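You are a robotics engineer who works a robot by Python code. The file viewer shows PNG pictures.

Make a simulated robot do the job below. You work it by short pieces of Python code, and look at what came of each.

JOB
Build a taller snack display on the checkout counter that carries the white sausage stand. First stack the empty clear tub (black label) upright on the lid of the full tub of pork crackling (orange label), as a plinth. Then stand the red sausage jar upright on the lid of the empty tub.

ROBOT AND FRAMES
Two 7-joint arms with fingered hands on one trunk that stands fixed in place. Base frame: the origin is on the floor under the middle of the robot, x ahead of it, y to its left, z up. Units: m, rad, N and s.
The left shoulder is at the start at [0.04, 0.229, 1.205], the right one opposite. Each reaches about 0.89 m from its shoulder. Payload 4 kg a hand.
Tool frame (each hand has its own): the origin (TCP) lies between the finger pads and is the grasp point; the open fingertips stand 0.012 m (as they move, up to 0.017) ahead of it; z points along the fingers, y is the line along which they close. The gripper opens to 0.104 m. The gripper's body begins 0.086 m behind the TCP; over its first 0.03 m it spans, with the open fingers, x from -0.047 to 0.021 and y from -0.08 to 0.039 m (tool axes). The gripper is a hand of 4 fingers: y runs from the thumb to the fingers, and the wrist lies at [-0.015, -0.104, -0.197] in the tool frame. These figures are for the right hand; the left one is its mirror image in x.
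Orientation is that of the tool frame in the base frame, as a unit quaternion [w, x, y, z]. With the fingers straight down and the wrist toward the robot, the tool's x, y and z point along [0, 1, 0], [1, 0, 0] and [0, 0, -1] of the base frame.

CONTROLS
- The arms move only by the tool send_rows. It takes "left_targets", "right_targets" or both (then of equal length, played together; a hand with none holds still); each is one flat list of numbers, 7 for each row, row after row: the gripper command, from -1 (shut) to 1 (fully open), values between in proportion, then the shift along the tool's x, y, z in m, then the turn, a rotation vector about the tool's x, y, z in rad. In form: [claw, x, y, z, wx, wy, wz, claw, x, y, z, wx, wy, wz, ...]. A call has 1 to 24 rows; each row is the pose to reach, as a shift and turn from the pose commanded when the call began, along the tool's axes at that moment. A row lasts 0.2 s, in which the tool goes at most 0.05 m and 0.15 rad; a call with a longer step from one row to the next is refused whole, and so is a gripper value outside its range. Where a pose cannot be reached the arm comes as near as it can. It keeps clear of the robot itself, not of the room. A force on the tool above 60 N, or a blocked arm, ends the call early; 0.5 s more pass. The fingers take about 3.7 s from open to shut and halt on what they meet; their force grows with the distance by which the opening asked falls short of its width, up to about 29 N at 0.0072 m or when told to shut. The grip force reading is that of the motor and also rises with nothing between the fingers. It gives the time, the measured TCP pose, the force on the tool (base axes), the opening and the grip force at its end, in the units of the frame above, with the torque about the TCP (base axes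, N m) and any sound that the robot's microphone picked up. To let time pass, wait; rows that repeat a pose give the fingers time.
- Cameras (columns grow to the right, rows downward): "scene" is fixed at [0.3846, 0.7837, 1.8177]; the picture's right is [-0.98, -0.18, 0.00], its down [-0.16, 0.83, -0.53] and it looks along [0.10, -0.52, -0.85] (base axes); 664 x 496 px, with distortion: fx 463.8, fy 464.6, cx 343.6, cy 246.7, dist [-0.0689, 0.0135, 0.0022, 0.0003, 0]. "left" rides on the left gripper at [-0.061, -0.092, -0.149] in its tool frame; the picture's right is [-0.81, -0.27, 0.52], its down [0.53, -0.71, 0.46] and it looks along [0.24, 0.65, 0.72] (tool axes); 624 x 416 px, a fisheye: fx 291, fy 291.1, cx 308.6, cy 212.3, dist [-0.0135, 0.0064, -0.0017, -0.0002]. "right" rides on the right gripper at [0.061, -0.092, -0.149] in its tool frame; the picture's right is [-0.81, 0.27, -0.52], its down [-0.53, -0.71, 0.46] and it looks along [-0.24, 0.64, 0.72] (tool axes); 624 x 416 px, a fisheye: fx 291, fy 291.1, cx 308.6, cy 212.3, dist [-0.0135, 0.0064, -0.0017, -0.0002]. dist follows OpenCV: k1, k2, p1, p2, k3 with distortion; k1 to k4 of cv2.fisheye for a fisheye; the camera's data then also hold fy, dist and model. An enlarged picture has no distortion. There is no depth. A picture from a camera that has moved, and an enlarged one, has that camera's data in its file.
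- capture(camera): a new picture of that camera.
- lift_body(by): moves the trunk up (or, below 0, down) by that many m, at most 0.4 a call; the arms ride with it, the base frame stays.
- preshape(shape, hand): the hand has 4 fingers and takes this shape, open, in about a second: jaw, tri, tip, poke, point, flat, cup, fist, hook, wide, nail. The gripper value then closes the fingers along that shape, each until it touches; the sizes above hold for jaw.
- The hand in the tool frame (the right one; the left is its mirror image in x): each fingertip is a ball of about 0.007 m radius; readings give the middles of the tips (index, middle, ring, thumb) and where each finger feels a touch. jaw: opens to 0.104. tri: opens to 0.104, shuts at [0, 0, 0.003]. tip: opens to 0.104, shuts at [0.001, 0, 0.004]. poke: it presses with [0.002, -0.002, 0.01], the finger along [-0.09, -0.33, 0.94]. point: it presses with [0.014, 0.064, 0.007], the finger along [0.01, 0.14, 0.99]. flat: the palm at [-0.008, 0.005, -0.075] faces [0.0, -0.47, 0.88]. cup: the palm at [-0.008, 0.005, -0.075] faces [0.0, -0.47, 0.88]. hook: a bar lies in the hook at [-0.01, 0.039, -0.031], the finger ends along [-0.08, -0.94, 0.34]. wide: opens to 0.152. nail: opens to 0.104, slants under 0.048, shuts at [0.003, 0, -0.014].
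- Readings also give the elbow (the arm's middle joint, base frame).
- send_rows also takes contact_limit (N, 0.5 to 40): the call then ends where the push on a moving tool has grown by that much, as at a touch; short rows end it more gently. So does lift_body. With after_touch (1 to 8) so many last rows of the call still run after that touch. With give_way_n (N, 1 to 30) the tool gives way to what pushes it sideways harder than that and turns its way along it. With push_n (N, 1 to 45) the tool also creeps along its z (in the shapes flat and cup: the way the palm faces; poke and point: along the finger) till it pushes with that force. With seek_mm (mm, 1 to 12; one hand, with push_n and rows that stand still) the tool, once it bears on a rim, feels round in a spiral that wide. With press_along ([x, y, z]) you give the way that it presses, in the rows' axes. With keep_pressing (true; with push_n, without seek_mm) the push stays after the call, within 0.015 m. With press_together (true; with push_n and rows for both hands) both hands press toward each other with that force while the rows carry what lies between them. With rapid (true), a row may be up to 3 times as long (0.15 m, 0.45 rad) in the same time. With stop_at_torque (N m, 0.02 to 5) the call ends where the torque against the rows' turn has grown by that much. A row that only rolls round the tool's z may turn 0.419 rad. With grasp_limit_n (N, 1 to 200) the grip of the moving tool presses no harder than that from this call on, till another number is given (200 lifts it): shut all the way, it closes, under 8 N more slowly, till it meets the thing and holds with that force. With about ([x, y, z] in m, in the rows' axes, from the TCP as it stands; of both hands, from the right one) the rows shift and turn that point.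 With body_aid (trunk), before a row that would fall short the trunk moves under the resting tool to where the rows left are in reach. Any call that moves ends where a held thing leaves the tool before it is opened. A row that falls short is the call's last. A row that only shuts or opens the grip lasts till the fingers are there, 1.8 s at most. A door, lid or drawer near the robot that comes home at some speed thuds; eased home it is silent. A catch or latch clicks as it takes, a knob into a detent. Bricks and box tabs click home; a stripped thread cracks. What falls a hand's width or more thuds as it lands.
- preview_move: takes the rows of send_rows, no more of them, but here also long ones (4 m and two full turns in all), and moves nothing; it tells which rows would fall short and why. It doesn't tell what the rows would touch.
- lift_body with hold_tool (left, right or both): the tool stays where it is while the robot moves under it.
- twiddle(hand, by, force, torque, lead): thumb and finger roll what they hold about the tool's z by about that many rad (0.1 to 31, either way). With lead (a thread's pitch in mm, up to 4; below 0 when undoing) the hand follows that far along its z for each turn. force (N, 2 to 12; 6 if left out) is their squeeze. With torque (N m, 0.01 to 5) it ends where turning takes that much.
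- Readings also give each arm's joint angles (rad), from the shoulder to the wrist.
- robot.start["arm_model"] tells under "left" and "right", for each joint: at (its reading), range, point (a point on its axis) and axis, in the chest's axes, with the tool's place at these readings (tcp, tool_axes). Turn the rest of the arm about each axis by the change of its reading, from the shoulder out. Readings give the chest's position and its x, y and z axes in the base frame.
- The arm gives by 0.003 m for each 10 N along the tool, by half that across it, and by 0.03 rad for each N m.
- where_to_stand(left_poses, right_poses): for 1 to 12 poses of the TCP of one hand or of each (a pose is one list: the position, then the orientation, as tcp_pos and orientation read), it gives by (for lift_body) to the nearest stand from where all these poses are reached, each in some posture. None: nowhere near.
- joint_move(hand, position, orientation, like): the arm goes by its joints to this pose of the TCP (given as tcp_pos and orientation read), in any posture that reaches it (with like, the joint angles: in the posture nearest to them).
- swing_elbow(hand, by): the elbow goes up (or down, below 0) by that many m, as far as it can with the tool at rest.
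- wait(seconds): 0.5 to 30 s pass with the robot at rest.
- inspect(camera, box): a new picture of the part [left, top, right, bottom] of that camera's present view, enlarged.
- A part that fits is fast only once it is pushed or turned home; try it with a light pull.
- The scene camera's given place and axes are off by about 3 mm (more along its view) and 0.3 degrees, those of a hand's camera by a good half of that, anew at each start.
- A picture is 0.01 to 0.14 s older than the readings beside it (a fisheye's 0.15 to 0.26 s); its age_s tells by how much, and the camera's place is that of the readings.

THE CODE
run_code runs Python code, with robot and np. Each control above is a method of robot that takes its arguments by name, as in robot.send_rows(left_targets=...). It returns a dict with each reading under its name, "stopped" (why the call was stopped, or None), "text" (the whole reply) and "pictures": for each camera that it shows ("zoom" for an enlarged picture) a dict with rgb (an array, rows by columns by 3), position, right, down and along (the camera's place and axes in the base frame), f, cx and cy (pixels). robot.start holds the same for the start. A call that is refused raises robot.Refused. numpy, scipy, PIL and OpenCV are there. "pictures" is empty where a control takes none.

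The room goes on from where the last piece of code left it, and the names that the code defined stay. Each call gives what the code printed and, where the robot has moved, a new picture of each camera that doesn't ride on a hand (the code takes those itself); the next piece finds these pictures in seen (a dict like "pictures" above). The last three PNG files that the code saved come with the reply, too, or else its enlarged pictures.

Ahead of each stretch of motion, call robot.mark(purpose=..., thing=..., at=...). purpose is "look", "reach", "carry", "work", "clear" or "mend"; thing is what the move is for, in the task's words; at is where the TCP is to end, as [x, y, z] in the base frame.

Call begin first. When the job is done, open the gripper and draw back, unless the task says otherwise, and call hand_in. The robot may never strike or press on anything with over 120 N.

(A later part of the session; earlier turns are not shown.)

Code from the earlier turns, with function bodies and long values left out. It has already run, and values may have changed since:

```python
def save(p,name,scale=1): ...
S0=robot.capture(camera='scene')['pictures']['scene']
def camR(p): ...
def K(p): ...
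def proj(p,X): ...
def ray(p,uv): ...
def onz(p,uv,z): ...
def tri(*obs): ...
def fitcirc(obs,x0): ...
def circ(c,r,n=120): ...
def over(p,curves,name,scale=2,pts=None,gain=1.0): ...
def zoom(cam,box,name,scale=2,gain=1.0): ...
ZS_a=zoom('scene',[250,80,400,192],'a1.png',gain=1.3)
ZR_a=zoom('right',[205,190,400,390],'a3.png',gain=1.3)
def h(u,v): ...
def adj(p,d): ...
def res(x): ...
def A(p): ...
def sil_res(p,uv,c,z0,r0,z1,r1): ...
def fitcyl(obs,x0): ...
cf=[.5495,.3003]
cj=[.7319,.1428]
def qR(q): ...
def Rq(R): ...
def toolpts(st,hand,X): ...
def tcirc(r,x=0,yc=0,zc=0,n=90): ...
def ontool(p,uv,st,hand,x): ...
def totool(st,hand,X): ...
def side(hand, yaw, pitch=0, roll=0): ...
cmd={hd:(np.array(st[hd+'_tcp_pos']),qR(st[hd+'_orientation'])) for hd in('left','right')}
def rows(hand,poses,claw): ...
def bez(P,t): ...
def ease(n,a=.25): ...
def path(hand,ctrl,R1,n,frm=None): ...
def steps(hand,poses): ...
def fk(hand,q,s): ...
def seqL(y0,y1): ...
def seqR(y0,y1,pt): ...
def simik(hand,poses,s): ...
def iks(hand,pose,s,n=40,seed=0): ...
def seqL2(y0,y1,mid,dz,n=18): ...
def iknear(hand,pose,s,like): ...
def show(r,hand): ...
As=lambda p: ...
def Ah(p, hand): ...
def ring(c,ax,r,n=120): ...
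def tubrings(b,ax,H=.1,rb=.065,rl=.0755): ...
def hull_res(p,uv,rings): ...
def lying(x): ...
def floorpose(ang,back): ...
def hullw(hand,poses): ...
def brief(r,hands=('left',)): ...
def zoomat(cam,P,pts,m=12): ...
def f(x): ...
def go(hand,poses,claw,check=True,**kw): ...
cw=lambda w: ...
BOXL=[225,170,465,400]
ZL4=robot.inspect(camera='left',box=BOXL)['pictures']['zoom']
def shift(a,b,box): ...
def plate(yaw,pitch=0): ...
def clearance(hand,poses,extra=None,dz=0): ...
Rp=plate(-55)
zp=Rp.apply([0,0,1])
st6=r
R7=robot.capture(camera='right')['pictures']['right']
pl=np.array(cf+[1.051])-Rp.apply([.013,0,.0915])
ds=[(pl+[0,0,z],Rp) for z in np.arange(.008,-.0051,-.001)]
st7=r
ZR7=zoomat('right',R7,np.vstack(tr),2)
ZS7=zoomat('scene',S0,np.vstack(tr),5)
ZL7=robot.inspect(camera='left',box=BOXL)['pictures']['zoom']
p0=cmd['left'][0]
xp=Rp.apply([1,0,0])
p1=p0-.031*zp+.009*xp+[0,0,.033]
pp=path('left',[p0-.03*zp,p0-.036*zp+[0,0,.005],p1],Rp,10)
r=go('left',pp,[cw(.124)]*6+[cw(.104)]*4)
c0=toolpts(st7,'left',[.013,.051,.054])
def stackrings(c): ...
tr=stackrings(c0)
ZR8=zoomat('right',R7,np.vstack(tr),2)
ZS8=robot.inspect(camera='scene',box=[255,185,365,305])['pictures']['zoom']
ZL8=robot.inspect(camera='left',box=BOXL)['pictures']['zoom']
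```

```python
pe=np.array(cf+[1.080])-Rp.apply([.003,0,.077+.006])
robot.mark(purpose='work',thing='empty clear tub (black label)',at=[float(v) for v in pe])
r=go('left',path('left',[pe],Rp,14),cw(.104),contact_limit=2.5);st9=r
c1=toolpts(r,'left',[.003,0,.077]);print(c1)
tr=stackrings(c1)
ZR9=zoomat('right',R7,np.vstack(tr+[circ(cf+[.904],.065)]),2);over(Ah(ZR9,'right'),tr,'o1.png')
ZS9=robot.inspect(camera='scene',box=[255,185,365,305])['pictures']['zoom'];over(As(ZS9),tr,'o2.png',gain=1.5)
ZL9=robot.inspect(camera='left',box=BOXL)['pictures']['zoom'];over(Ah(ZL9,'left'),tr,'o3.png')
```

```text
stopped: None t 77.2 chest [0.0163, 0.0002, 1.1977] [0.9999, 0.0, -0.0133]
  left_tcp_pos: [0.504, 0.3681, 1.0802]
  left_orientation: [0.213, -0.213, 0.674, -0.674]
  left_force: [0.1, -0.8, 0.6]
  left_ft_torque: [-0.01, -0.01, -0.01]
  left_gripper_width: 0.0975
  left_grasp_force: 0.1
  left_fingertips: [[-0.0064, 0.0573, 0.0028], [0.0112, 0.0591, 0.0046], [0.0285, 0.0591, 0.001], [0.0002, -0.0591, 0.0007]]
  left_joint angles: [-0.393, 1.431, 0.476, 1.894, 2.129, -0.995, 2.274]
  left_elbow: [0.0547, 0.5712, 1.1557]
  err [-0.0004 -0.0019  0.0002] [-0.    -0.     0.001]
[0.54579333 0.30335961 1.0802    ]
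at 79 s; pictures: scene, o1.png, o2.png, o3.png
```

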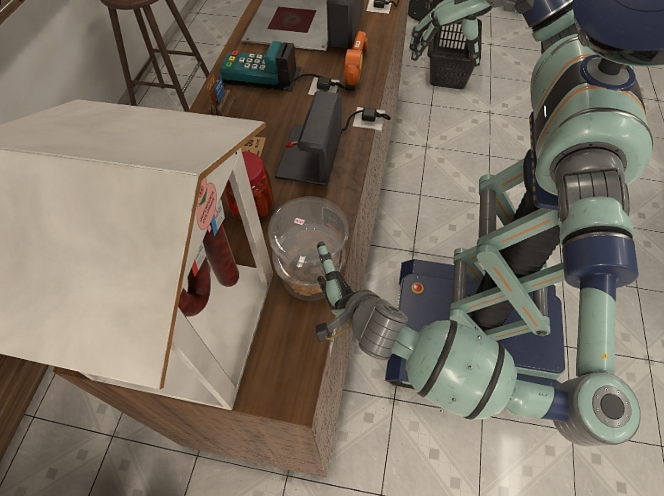

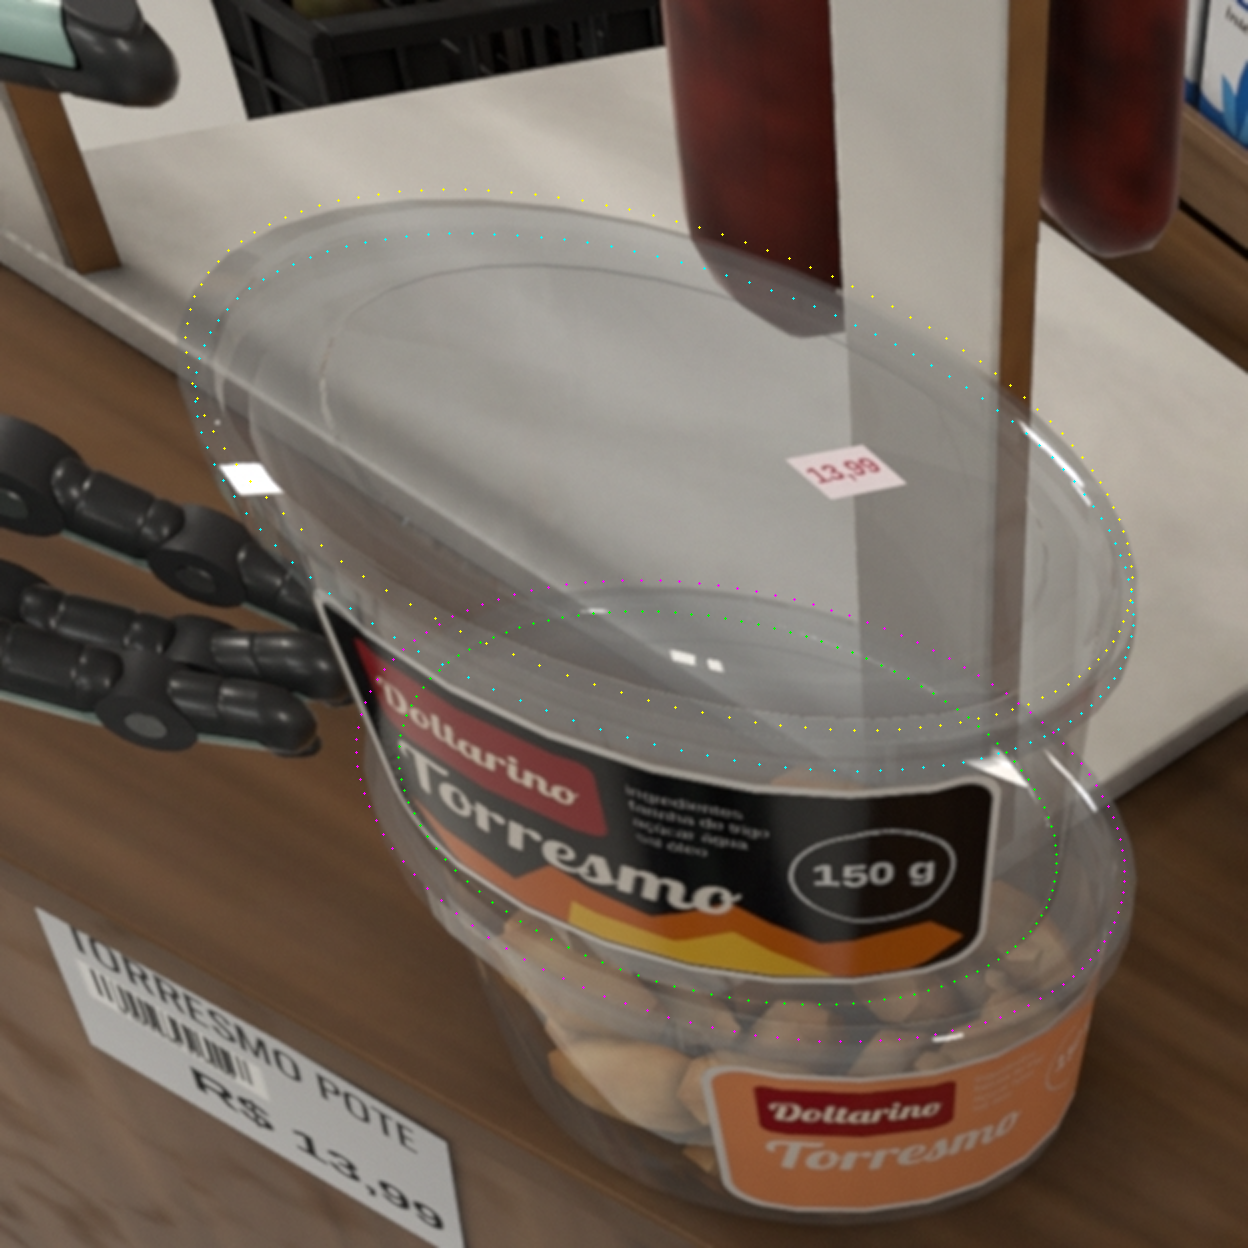

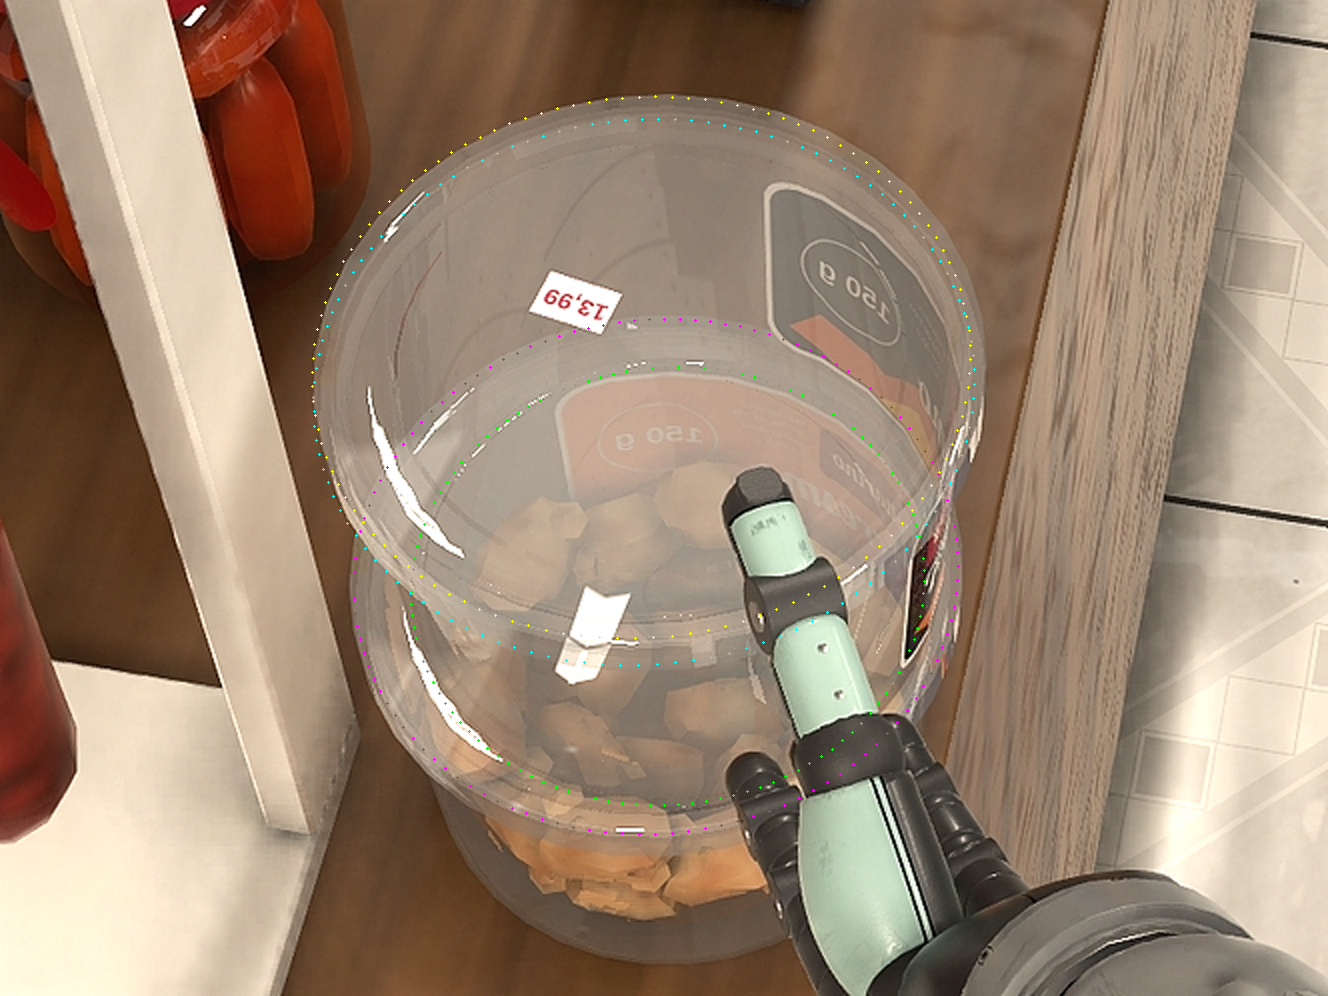

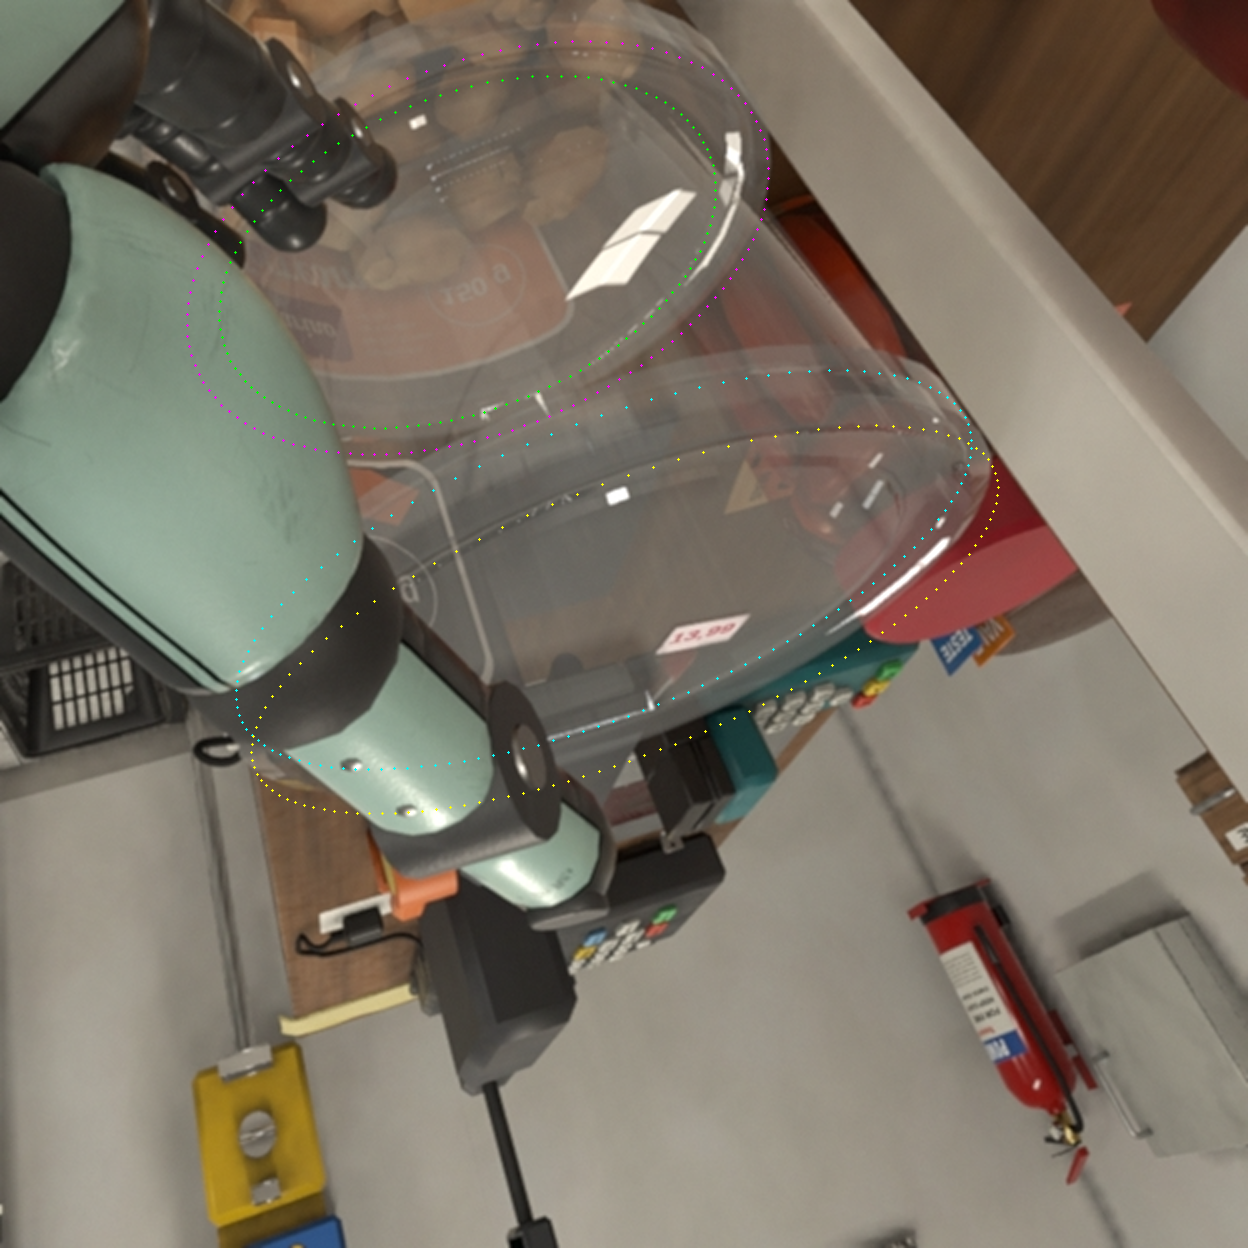

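```python
pe2=cmd['left'][0]+[.0045,-.0022,0]
robot.mark(purpose='work',thing='empty clear tub (black label)',at=[float(v) for v in pe2])
r=go('left',path('left',[pe2],Rp,4),cw(.104));st10=r
print('switch',tri((A(ZS_a),h(352,577)),(A(ZR_a),h(463,125))),'head',tri((A(ZS_a),h(449,551)),(A(ZR_a),h(430,133))))
# sphere model of the right hand (tool frame), open wide
def chain(pts,rad,n=4):
    out=[]
    for a,b,ra,rb in zip(pts[:-1],pts[1:],rad[:-1],rad[1:]):
        for t in np.linspace(0,1,n):out.append(np.r_[np.array(a)*(1-t)+np.array(b)*t,ra*(1-t)+rb*t])
    return out
SPH=np.array(chain([(.01,.027,-.082),(.008,.061,-.053),(.006,.075,-.031),(.006,.083,-.013)],[.011,.01,.009,.009])+
 chain([(-.011,.032,-.083),(-.011,.073,-.06),(-.011,.084,-.033),(-.011,.084,-.013)],[.011,.01,.009,.009])+
 chain([(-.034,.028,-.085),(-.031,.065,-.057),(-.029,.078,-.034),(-.028,.084,-.016)],[.012,.01,.009,.009])+
 chain([(0,-.03,-.095),(0,-.047,-.05),(0,-.066,-.03),(0,-.084,-.015)],[.02,.013,.011,.009])+
 chain([(.005,.02,-.092),(.005,-.05,-.135)],[.02,.024])+chain([(-.028,.02,-.092),(-.028,-.05,-.135)],[.02,.024])+
 chain([(-.015,-.065,-.147),(-.015,-.104,-.197)],[.042,.055])+[np.array([.066,-.1,-.16,.025])])
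def clr(poses,elb=None,held=False):
    out=[]
    for i,(p,R) in enumerate(poses):
        X=R.apply(SPH[:,:3])+p;rr=SPH[:,3]
        if elb is not None:
            w=R.apply([-.015,-.104,-.197])+p;F=np.array([w+(elb[i]-w)*t for t in(.3,.45,.6,.8,1)]);X=np.vstack([X,F]);rr=np.r_[rr,[.062]*5]
        if held is not False:
            J=R.apply(held)+p;X=np.vstack([X,J]);rr=np.r_[rr,np.zeros(len(J))]
        def box(lo,hi):return (np.linalg.norm(np.maximum(0,np.maximum(np.array(lo)-X,X-np.array(hi))),axis=1)-rr).min()
        def cyl(c,r,z):return (np.hypot(np.maximum(0,np.linalg.norm(X[:,:2]-c,axis=1)-r),np.maximum(0,X[:,2]-z))-rr).min()
        out.append([box([.478,-2,0],[1,.62,.903]),min(box([.566,-.26,.9],[.64,.042,1.048]),box([.6,-.01,.99],[.675,.035,1.035])),box([.635,.305,.9],[1,.62,1.42]),box([.615,.245,1.285],[1,.685,1.42]),cyl(cf,.077,1.096),min(cyl(cj,.055,1.018),cyl(cj,.046,1.059))])
    return np.array(out).round(3)
print('counter device stand roof stack jar')
for yaw in(25,30,35):
  for pt in(15,25):
    Rj=side('right',yaw,pt);g=np.array(cj+[.985]);print(yaw,pt,clr([(g,Rj)]))
Rj=side('right',29,18);g=np.array(cj+[.985]);hz=np.array([np.cos(np.radians(29)),np.sin(np.radians(29)),0])
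prej=g-.085*hz+[0,.005,.135]
pr=path('right',[[.48,.03,1.26],prej+[-.05,-.02,.06],prej],Rj,22)
p2=path('right',[g-.035*hz+[0,0,.08],g-.03*hz+[0,0,.005],g],Rj,14,frm=pr[-1])
print(steps('right',pr));print(clr(pr[1::2]+p2))
print(robot.preview_move(right_targets=rows('right',pr[1::2]+p2[1::2],1))['text'])
simik('right',pr[3::3]+p2[1::4],st10)
ZS10=robot.inspect(camera='scene',box=[255,185,365,305])['pictures']['zoom'];over(As(ZS10),stackrings(cf),'o2.png',gain=1.5)
```

```text
stopped: None t 80.9 chest [0.0163, 0.0001, 1.1977] [0.9999, 0.0, -0.0133]
  left_tcp_pos: [0.5086, 0.3665, 1.0795]
  left_orientation: [0.212, -0.213, 0.674, -0.674]
  left_force: [-0.8, 0.8, 0.2]
  left_ft_torque: [-0.01, -0.01, 0.05]
  left_gripper_width: 0.0975
  left_grasp_force: 0.0
  left_fingertips: [[-0.0064, 0.0573, 0.0028], [0.0112, 0.0591, 0.0046], [0.0285, 0.0591, 0.001], [0.0002, -0.0591, 0.0007]]
  left_joint angles: [-0.384, 1.461, 0.442, 1.885, 2.157, -0.965, 2.257]
  left_elbow: [0.0582, 0.5704, 1.1643]
  err [-0.0003 -0.0013 -0.0005] [-0.     0.001 -0.   ]
switch (array([0.6611, 0.0213, 1.0161]), [0.0007, 0.0007]) head (array([0.6288, 0.0344, 1.0454]), [0.0, 0.0])
counter device stand roof stack jar
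25 15 [[ 0.05   0.022  0.083  0.188  0.018 -0.001]]
25 25 [[ 0.054  0.021  0.083  0.161  0.012 -0.003]]
30 15 [[ 0.05   0.02   0.088  0.194  0.037 -0.001]]
30 25 [[ 0.054  0.021  0.087  0.166  0.031 -0.003]]
35 15 [[ 0.05   0.017  0.093  0.2    0.053 -0.001]]
35 25 [[ 0.054  0.017  0.092  0.172  0.046 -0.003]]
(np.float64(0.02271488528466274), 0.09466717944823251)
[[ 0.365  0.254  0.377  0.316  0.313  0.358]
 [ 0.364  0.244  0.362  0.3    0.305  0.342]
 [ 0.36   0.229  0.341  0.278  0.293  0.316]
 [ 0.349  0.209  0.322  0.259  0.273  0.288]
 [ 0.323  0.188  0.307  0.245  0.226  0.259]
 [ 0.299  0.165  0.27   0.225  0.181  0.228]
 [ 0.278  0.139  0.225  0.19   0.139  0.192]
 [ 0.252  0.107  0.183  0.166  0.102  0.155]
 [ 0.22   0.077  0.15   0.159  0.075  0.118]
 [ 0.196  0.058  0.132  0.153  0.063  0.095]
 [ 0.186  0.048  0.126  0.15   0.059  0.086]
 [ 0.184  0.046  0.125  0.149  0.058  0.084]
 [ 0.178  0.041  0.123  0.147  0.056  0.079]
 [ 0.169  0.034  0.119  0.145  0.054  0.072]
 [ 0.157  0.022  0.115  0.144  0.054  0.062]
 [ 0.144  0.01   0.112  0.145  0.055  0.054]
 [ 0.131 -0.002  0.109  0.148  0.056  0.047]
 [ 0.117 -0.006  0.106  0.153  0.058  0.04 ]
 [ 0.103 -0.007  0.104  0.159  0.057  0.035]
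 [ 0.089 -0.002  0.101  0.166  0.053  0.025]
 [ 0.076  0.002  0.098  0.173  0.048  0.017]
 [ 0.063  0.008  0.095  0.18   0.041  0.011]
 [ 0.055  0.014  0.091  0.184  0.037  0.006]
 [ 0.052  0.018  0.088  0.184  0.034  0.001]
 [ 0.051  0.021  0.087  0.184  0.032 -0.001]]
every row is in reach
right fingertips at the last pose, as now bent (base frame): [[0.765, 0.093, 0.991], [0.761, 0.09, 0.975], [0.753, 0.085, 0.96], [0.706, 0.194, 0.985]]
[ 2.31  0.46 -1.4   2.14 -1.45  1.68 -1.31] el [ 0.27 -0.36  1.42] wr [ 0.24 -0.04  1.45]
[ 2.25  0.43 -1.48  2.12 -1.68  1.61 -1.09] el [ 0.29 -0.35  1.4 ] wr [ 0.27 -0.03  1.42]
[ 2.15  0.37 -1.57  2.08 -1.96  1.57 -0.81] el [ 0.32 -0.33  1.38] wr [ 0.31 -0.01  1.37]
[ 2.04  0.28 -1.65  2.   -2.23  1.58 -0.51] el [ 0.34 -0.3   1.35] wr [0.34 0.02 1.32]
[ 1.9   0.17 -1.74  1.85 -2.48  1.61 -0.23] el [ 0.37 -0.26  1.31] wr [0.38 0.06 1.25]
[ 1.78  0.05 -1.8   1.67 -2.65  1.63 -0.01] el [ 0.38 -0.22  1.26] wr [0.41 0.09 1.2 ]
[ 1.72  0.01 -1.82  1.58 -2.71  1.64  0.08] el [ 0.38 -0.2   1.24] wr [0.42 0.1  1.17]
[ 1.71 -0.01 -1.83  1.55 -2.72  1.62  0.08] el [ 0.38 -0.2   1.24] wr [0.43 0.11 1.16]
[ 1.62 -0.07 -1.89  1.39 -2.78  1.52  0.11] el [ 0.38 -0.18  1.21] wr [0.45 0.12 1.12]
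[ 1.52 -0.14 -1.94  1.2  -2.84  1.42  0.14] el [ 0.38 -0.15  1.17] wr [0.48 0.13 1.06]
[ 1.45 -0.22 -1.97  1.   -2.86  1.31  0.13] el [ 0.37 -0.13  1.15] wr [0.5  0.14 1.04]
at 82 s; pictures: scene, o2.png
```

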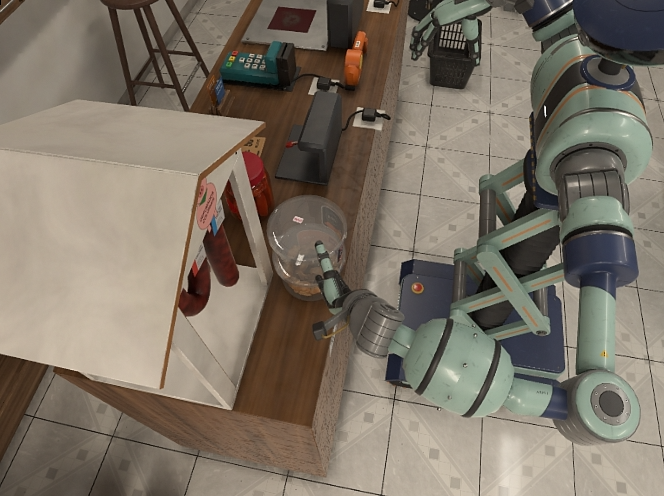

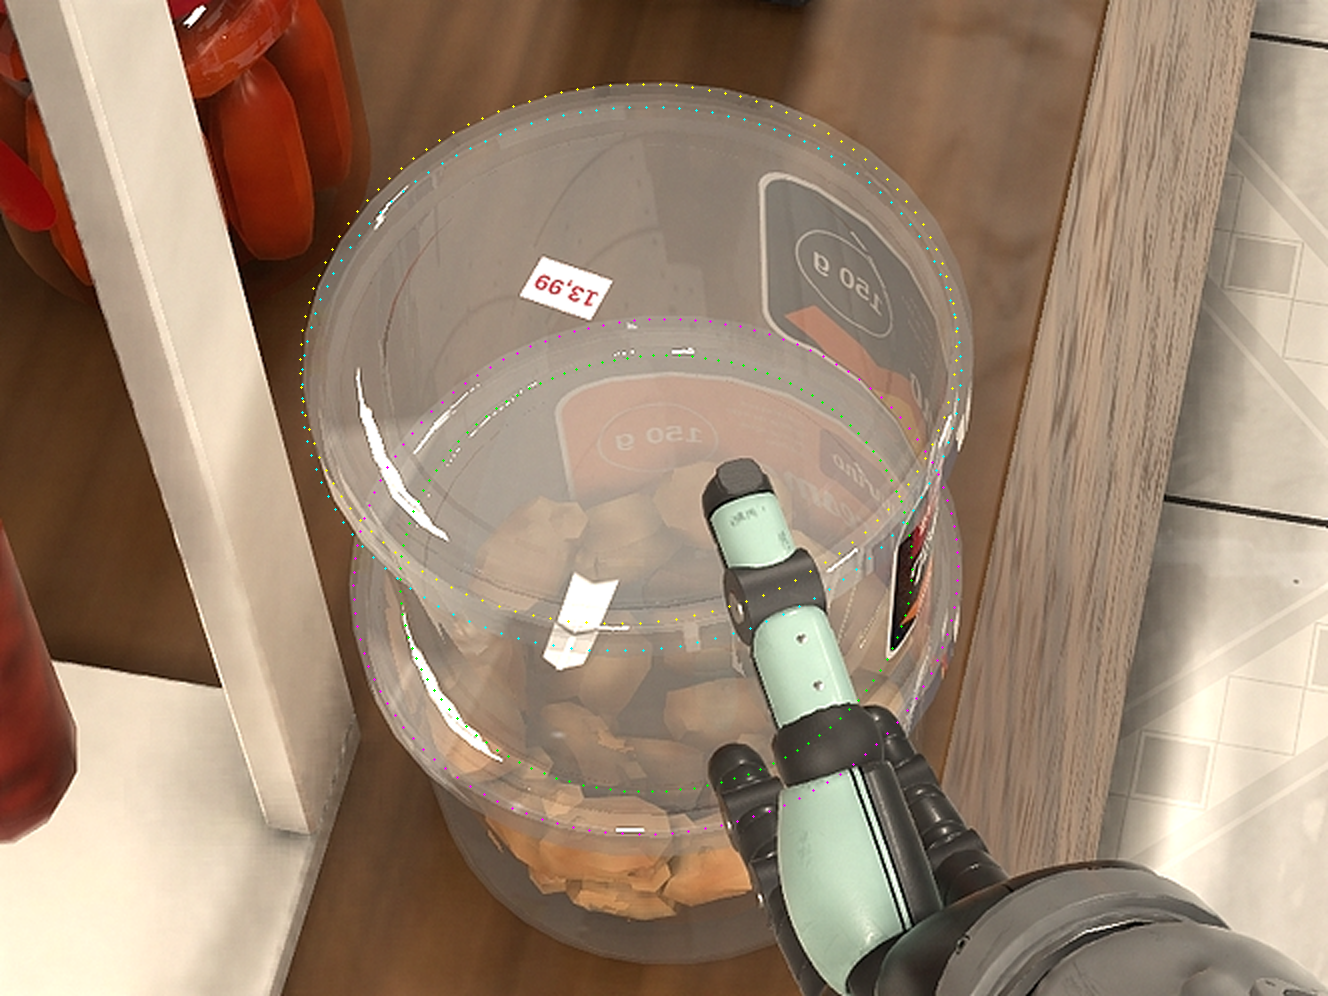

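```python
for yaw,pt in((30,18),(30,28),(34,18),(34,28),(27,22)):
    Rj=side('right',yaw,pt);g=np.array(cj+[.985]);hz=np.array([np.cos(np.radians(yaw)),np.sin(np.radians(yaw)),0]);hl=np.array([-hz[1],hz[0],0])
    print(yaw,pt)
    for dz in(0,.02,.04,.06,.08,.1,.12,.14):
        c=[(b,l) for b in np.arange(0,.041,.005) for l in np.arange(0,.021,.005)]
        C=clr([(g-b*hz+l*hl+[0,0,dz],Rj) for b,l in c]);sc=np.minimum(np.minimum(C[:,1],C[:,4]),C[:,5]*1.7);i=sc.argmax()
        print('   ',dz,np.round(c[i],3),C[i,[1,4,5]])
```

```text
30 18
    0 [0.01 0.01] [0.019 0.031 0.011]
    0.02 [0.01 0.01] [0.019 0.035 0.011]
    0.04 [0.005 0.01 ] [0.023 0.032 0.013]
    0.06 [0.   0.01] [0.026 0.028 0.014]
    0.08 [0.   0.01] [0.03  0.03  0.021]
    0.1 [0.    0.005] [0.038 0.039 0.028]
    0.12 [0. 0.] [0.051 0.051 0.039]
    0.14 [0.005 0.   ] [0.067 0.065 0.053]
30 28
    0 [0.015 0.01 ] [0.016 0.029 0.011]
    0.02 [0.01 0.01] [0.019 0.027 0.01 ]
    0.04 [0.005 0.01 ] [0.022 0.024 0.013]
    0.06 [0.   0.01] [0.029 0.026 0.015]
    0.08 [0.    0.005] [0.037 0.038 0.023]
    0.1 [0.    0.005] [0.051 0.05  0.03 ]
    0.12 [0. 0.] [0.066 0.066 0.042]
    0.14 [0. 0.] [0.084 0.08  0.056]
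34 18
    0 [0.01 0.01] [0.014 0.044 0.011]
    0.02 [0.01 0.01] [0.014 0.047 0.011]
    0.04 [0.   0.01] [0.023 0.043 0.012]
    0.06 [0.   0.01] [0.023 0.043 0.014]
    0.08 [0.    0.015] [0.029 0.041 0.016]
    0.1 [0.   0.01] [0.038 0.049 0.023]
    0.12 [0.   0.01] [0.053 0.058 0.031]
    0.14 [0.   0.01] [0.07  0.069 0.046]
34 28
    0 [0.01 0.01] [0.016 0.037 0.008]
    0.02 [0.01 0.01] [0.016 0.042 0.01 ]
    0.04 [0.005 0.01 ] [0.02  0.039 0.013]
    0.06 [0.   0.01] [0.027 0.039 0.015]
    0.08 [0.   0.01] [0.037 0.047 0.021]
    0.1 [0.    0.005] [0.049 0.061 0.03 ]
    0.12 [0. 0.] [0.065 0.072 0.042]
    0.14 [0. 0.] [0.084 0.078 0.056]
27 22
    0 [0.01 0.01] [0.021 0.02  0.01 ]
    0.02 [0.01 0.01] [0.019 0.021 0.01 ]
    0.04 [0.005 0.005] [0.02  0.021 0.014]
    0.06 [0.005 0.005] [0.021 0.022 0.014]
    0.08 [0. 0.] [0.03  0.027 0.018]
    0.1 [0.005 0.   ] [0.04  0.039 0.035]
    0.12 [0.01 0.  ] [0.054 0.053 0.043]
    0.14 [0.015 0.   ] [0.07  0.069 0.057]
at 82 s; pictures: none, as the robot has not moved
```

```python
yaw,pt=30,20
Rj=side('right',yaw,pt);g=np.array(cj+[.985]);hz=np.array([np.cos(np.radians(yaw)),np.sin(np.radians(yaw)),0]);hl=np.array([-hz[1],hz[0],0])
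cmd['right']=(np.array(st10['right_tcp_pos']),qR(st10['right_orientation']))
prej=g-.008*hz+.006*hl+[0,0,.135]
pr=path('right',[[.50,.03,1.25],prej+[-.09,-.04,.07],prej],Rj,24)
pL=path('left',[cmd['left'][0]-.14*zp+[0,0,.005]],Rp,14);pL=pL+[pL[-1]]*10
C=clr(pr);print(C.min(0),steps('right',pr));assert C.min()>.04
pv=robot.preview_move(left_targets=rows('left',pL,1),right_targets=rows('right',pr,1))['text'];print(pv);assert pv.startswith('every row')
robot.mark(purpose='reach',thing='red sausage jar',at=[float(v) for v in prej])
r=robot.preshape(shape='wide',hand='right')
r=robot.send_rows(left_targets=rows('left',pL,[cw(.104)]*5+[cw(.12)]*19),right_targets=rows('right',pr,1));brief(r,('left','right'));st11=r
cmd['left']=pL[-1];cmd['right']=pr[-1]
print('err',np.array(r['right_tcp_pos'])-prej,(qR(r['right_orientation'])*Rj.inv()).as_rotvec())
def jarrings(c,z=.903):
    c=list(c);return [circ(c+[z+.153],.0456),circ(c+[z+.131],.0456),circ(c+[z+.102],.055),circ(c+[z+.012],.055)]
R11=robot.capture(camera='right')['pictures']['right'];over(Ah(R11,'right'),jarrings(cj)+stackrings(cf),'o1.png')
L11=robot.capture(camera='left')['pictures']['left'];over(Ah(L11,'left'),jarrings(cj)+stackrings(cf)+[toolpts(r,'right',r['right_fingertips'])],'o2.png')
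```

```text
[0.187 0.066 0.086 0.081 0.064 0.047] (np.float64(0.024386329575432405), 0.08474476460369337)
every row is in reach
left fingertips at the last pose, as now bent (base frame): [[0.435, 0.483, 1.027], [0.422, 0.472, 1.025], [0.406, 0.465, 1.025], [0.429, 0.481, 1.143]]
right fingertips at the last pose, as now bent (base frame): [[0.754, 0.096, 1.124], [0.75, 0.093, 1.108], [0.742, 0.088, 1.093], [0.693, 0.196, 1.119]]
stopped: None t 90.0 chest [0.0165, 0.0001, 1.1978] [0.9999, 0.0, -0.0135]
  left_tcp_pos: [0.4289, 0.482, 1.0832]
  left_orientation: [0.211, -0.213, 0.675, -0.675]
  left_force: [0.2, 0.8, 0.3]
  left_ft_torque: [-0.03, 0.02, -0.01]
  left_gripper_width: 0.1191
  left_grasp_force: 0.0
  left_fingertips: [[-0.0062, 0.0674, -0.0025], [0.0111, 0.0673, -0.0011], [0.0276, 0.0685, -0.004], [0.0001, -0.0669, -0.0027]]
  left_joint angles: [-0.466, 1.143, 0.871, 1.726, 2.046, -1.494, 2.131]
  left_elbow: [0.003, 0.5484, 1.0773]
  right_tcp_pos: [0.7201, 0.1433, 1.1189]
  right_orientation: [-0.147, 0.791, 0.213, 0.554]
  right_force: [-0.6, -0.4, 0.2]
  right_ft_torque: [0.0, 0.0, 0.01]
  right_gripper_width: 0.1519
  right_grasp_force: 0.0
  right_fingertips: [[0.0052, 0.0834, -0.0149], [-0.0109, 0.0832, -0.0127], [-0.0286, 0.0825, -0.0175], [-0.0004, -0.0826, -0.015]]
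  right_joint angles: [1.653, -0.127, -1.747, 1.201, -2.751, 1.429, -0.105]
  right_elbow: [0.376, -0.1575, 1.2186]
err [-0.0018718  -0.00069615 -0.0011    ] [-3.33627548e-03 -1.12439464e-03  6.51999026e-05]
at 90 s; pictures: scene, o1.png, o2.png
```

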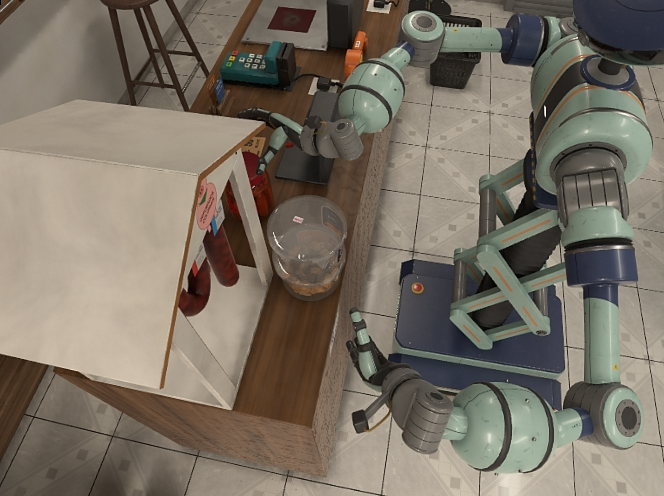

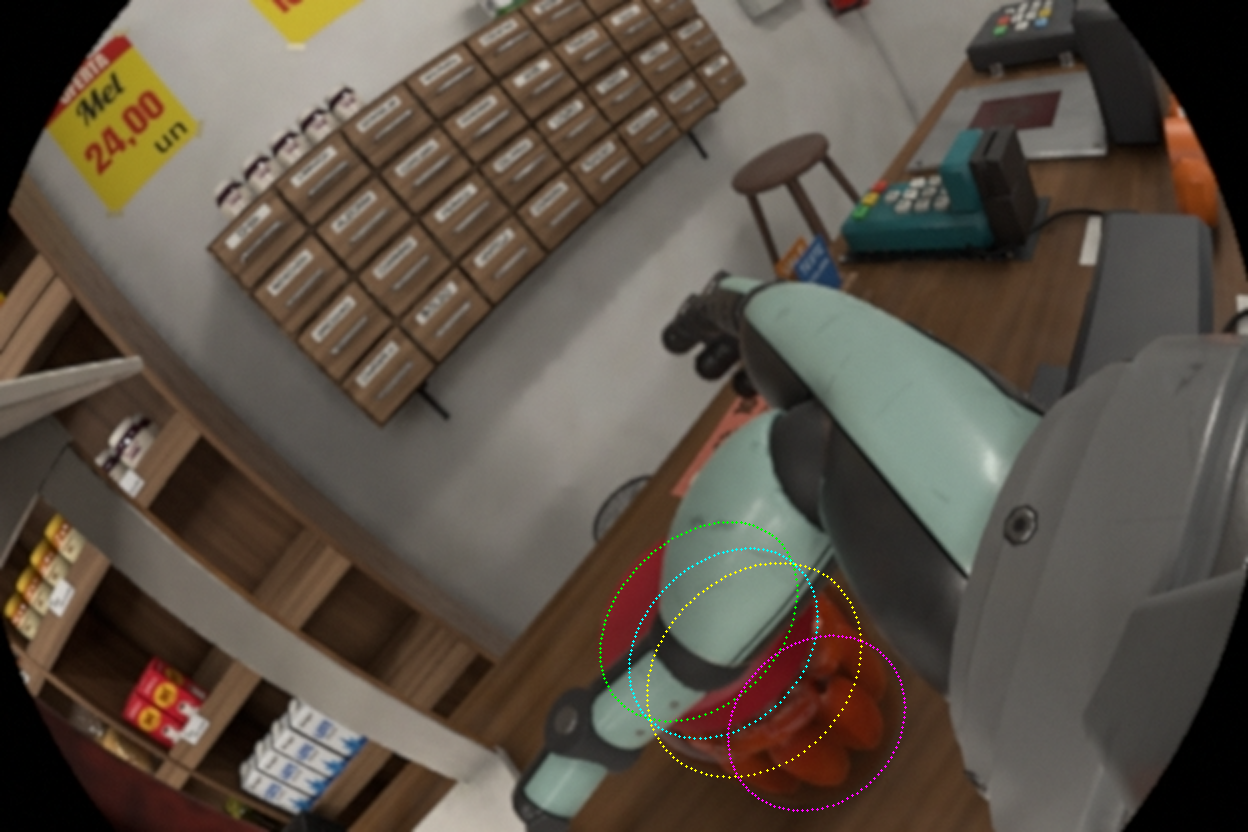

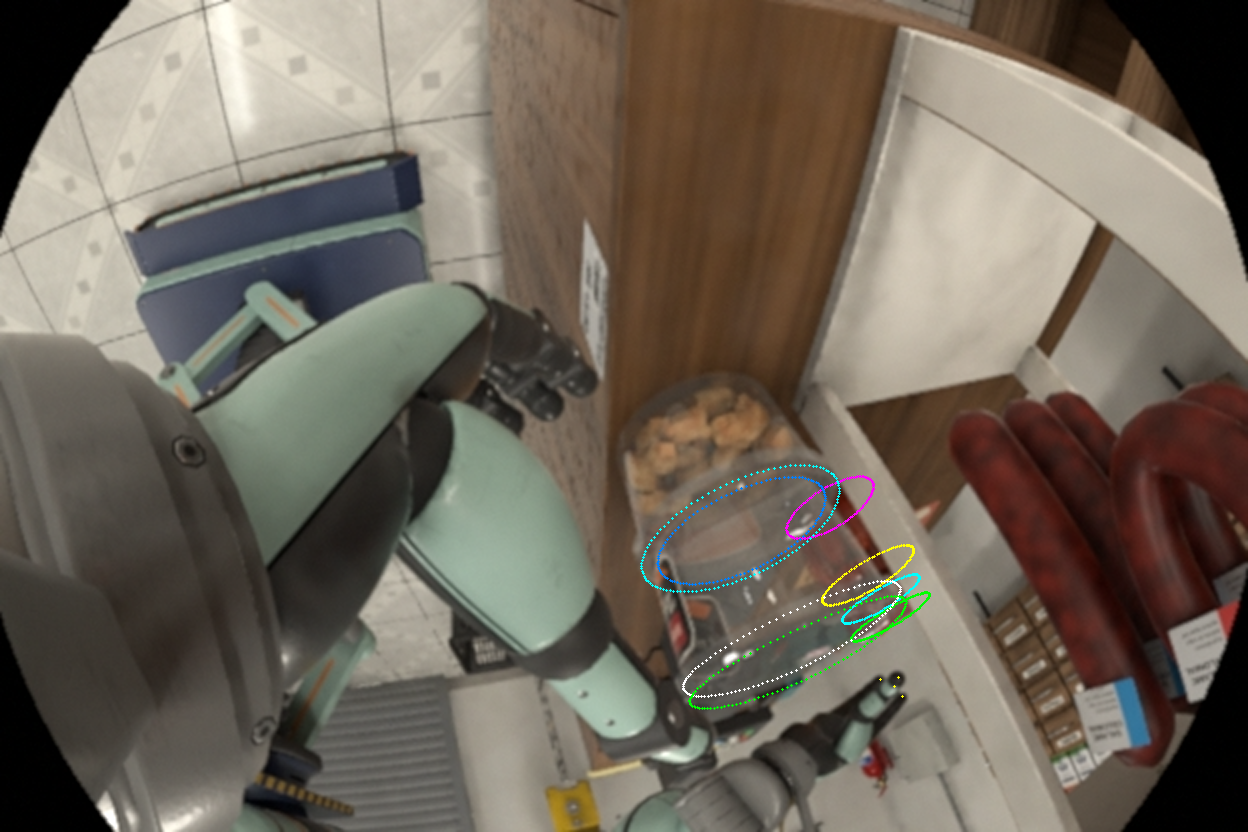

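```python
Z=robot.inspect(camera='scene',box=[225,0,455,200])['pictures']['zoom']
X=toolpts(st11,'right',SPH[:,:3]);w=toolpts(st11,'right',[-.015,-.104,-.197]);el=np.array(st11['right_elbow'])
cs=[ring(x,x-S0['position'],r_,60) for x,r_ in list(zip(X,SPH[:,3]))[-13:]]+[ring(w+(el-w)*t,w+(el-w)*t-S0['position'],.062) for t in(.3,.45,.6)]
over(As(Z),cs,'o1.png',gain=1.3)
gf=g-.001*hz+.003*hl
p2=path('right',[g+.010*hl+[0,0,.07],g-.008*hz+.011*hl+[0,0,.01],gf],Rj,20)
C=clr(p2,elb=[el+(np.array([.37,-.125,1.14])-el)*t for t in ease(20)]);print(C)
print(robot.preview_move(right_targets=rows('right',p2,1))['text'])
simik('right',p2[3::4],st11)
```

```text
[[0.186 0.065 0.086 0.082 0.063 0.045]
 [0.183 0.062 0.086 0.083 0.06  0.043]
 [0.178 0.058 0.085 0.085 0.057 0.04 ]
 [0.171 0.053 0.085 0.088 0.053 0.035]
 [0.163 0.047 0.084 0.092 0.048 0.031]
 [0.154 0.04  0.083 0.097 0.043 0.028]
 [0.146 0.035 0.083 0.103 0.039 0.026]
 [0.137 0.03  0.082 0.109 0.035 0.024]
 [0.128 0.026 0.082 0.115 0.033 0.022]
 [0.119 0.023 0.082 0.122 0.031 0.018]
 [0.11  0.023 0.082 0.129 0.03  0.017]
 [0.101 0.023 0.082 0.137 0.03  0.016]
 [0.092 0.022 0.082 0.144 0.031 0.014]
 [0.083 0.022 0.082 0.152 0.031 0.013]
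 [0.075 0.022 0.083 0.16  0.031 0.008]
 [0.067 0.021 0.083 0.167 0.032 0.006]
 [0.06  0.021 0.084 0.172 0.032 0.005]
 [0.056 0.021 0.085 0.176 0.032 0.004]
 [0.053 0.021 0.085 0.178 0.032 0.002]
 [0.052 0.021 0.085 0.179 0.032 0.001]]
every row is in reach
right fingertips at the last pose, as now bent (base frame): [[0.759, 0.067, 0.995], [0.756, 0.065, 0.979], [0.748, 0.06, 0.964], [0.674, 0.21, 0.989]]
[ 1.63 -0.14 -1.75  1.17 -2.75  1.41 -0.1 ] el [ 0.38 -0.15  1.21] wr [0.49 0.14 1.17]
[ 1.58 -0.16 -1.79  1.14 -2.79  1.39 -0.06] el [ 0.38 -0.15  1.19] wr [0.49 0.14 1.13]
[ 1.52 -0.17 -1.83  1.1  -2.84  1.37 -0.01] el [ 0.37 -0.14  1.17] wr [0.49 0.14 1.1 ]
[ 1.47 -0.19 -1.88  1.06 -2.86  1.34  0.04] el [ 0.37 -0.13  1.16] wr [0.49 0.14 1.06]
[ 1.45 -0.2  -1.91  1.02 -2.86  1.31  0.06] el [ 0.37 -0.13  1.15] wr [0.5  0.14 1.05]
at 90 s; pictures: scene, o1.png
```

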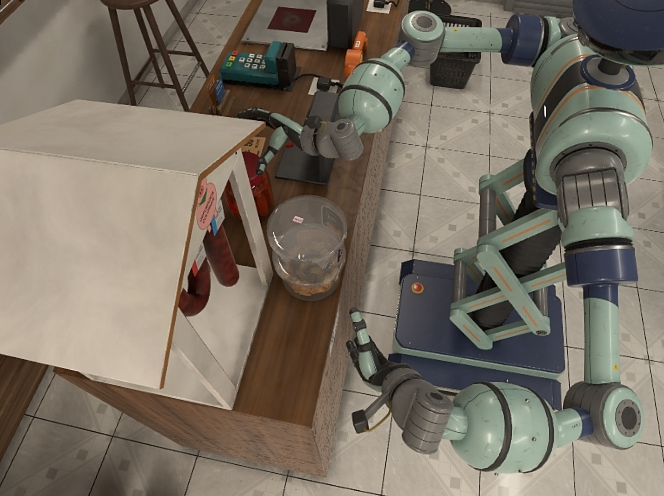

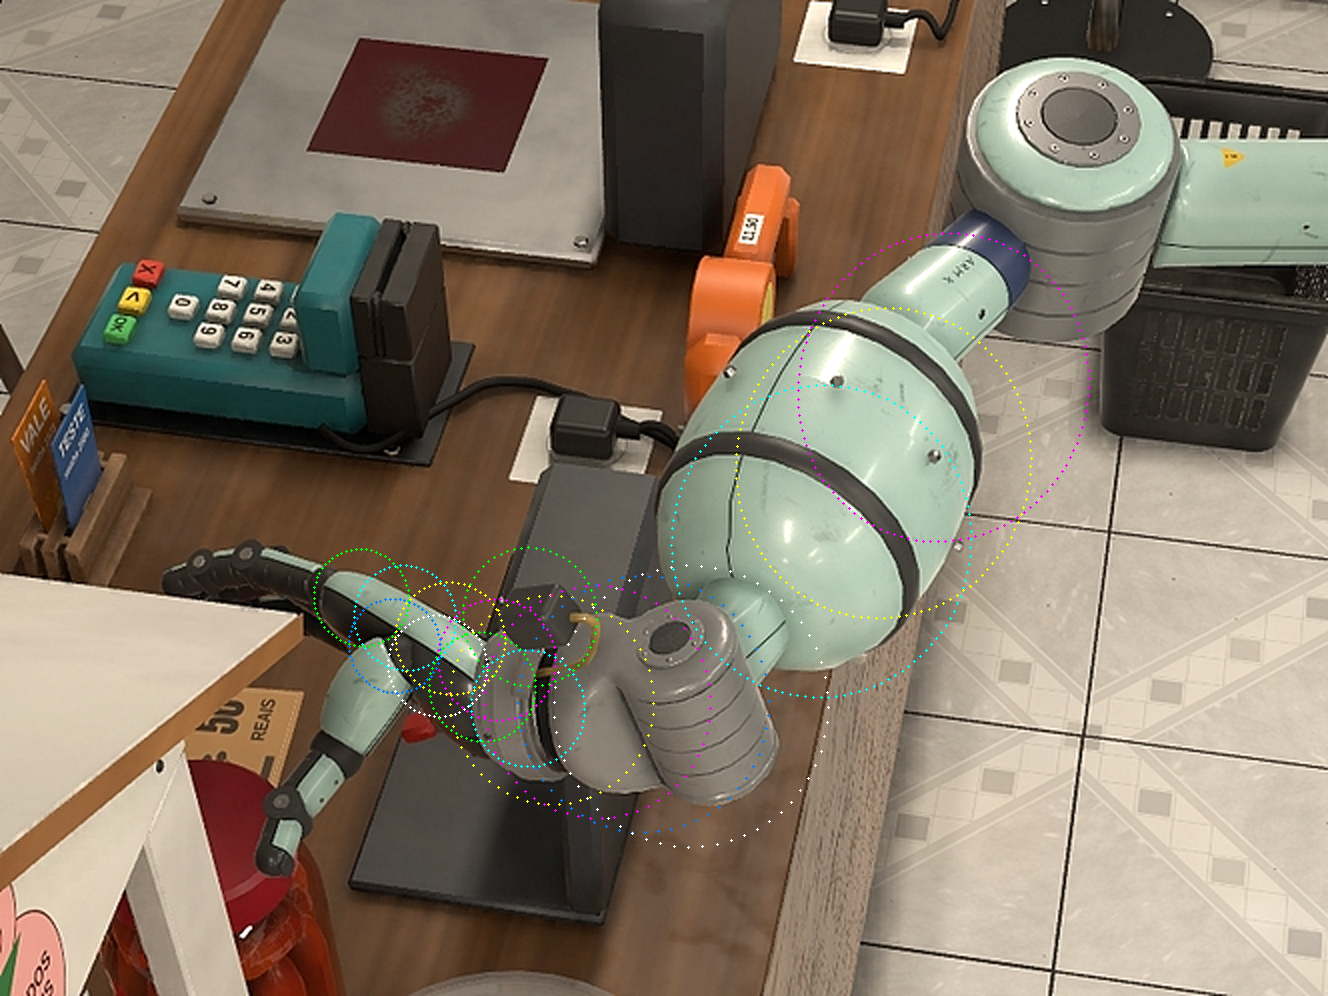

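```python
robot.mark(purpose='reach',thing='red sausage jar',at=[float(v) for v in gf])
r=go('right',p2,1,contact_limit=4);st12=r
R12=robot.capture(camera='right')['pictures']['right'];over(Ah(R12,'right'),jarrings(cj),'o1.png')
Z=robot.inspect(camera='scene',box=[215,90,425,260])['pictures']['zoom'];over(As(Z),jarrings(cj)+stackrings(cf),'o2.png',gain=1.3)
```

```text
stopped: None t 96.2 chest [0.0164, 0.0002, 1.1978] [0.9999, 0.0, -0.0134]
  right_tcp_pos: [0.7292, 0.1466, 0.9843]
  right_orientation: [-0.147, 0.791, 0.213, 0.555]
  right_force: [-0.1, -0.2, 0.3]
  right_ft_torque: [0.03, 0.04, 0.0]
  right_gripper_width: 0.1519
  right_grasp_force: 0.0
  right_fingertips: [[0.0052, 0.0834, -0.0149], [-0.0109, 0.0832, -0.0127], [-0.0286, 0.0825, -0.0175], [-0.0004, -0.0826, -0.015]]
  right_joint angles: [1.443, -0.209, -1.916, 1.002, -2.887, 1.304, 0.068]
  right_elbow: [0.3641, -0.1304, 1.1462]
  err [-0.0003  0.0017 -0.0007] [-0.003 -0.003 -0.   ]
at 96 s; pictures: scene, o1.png, o2.png
```

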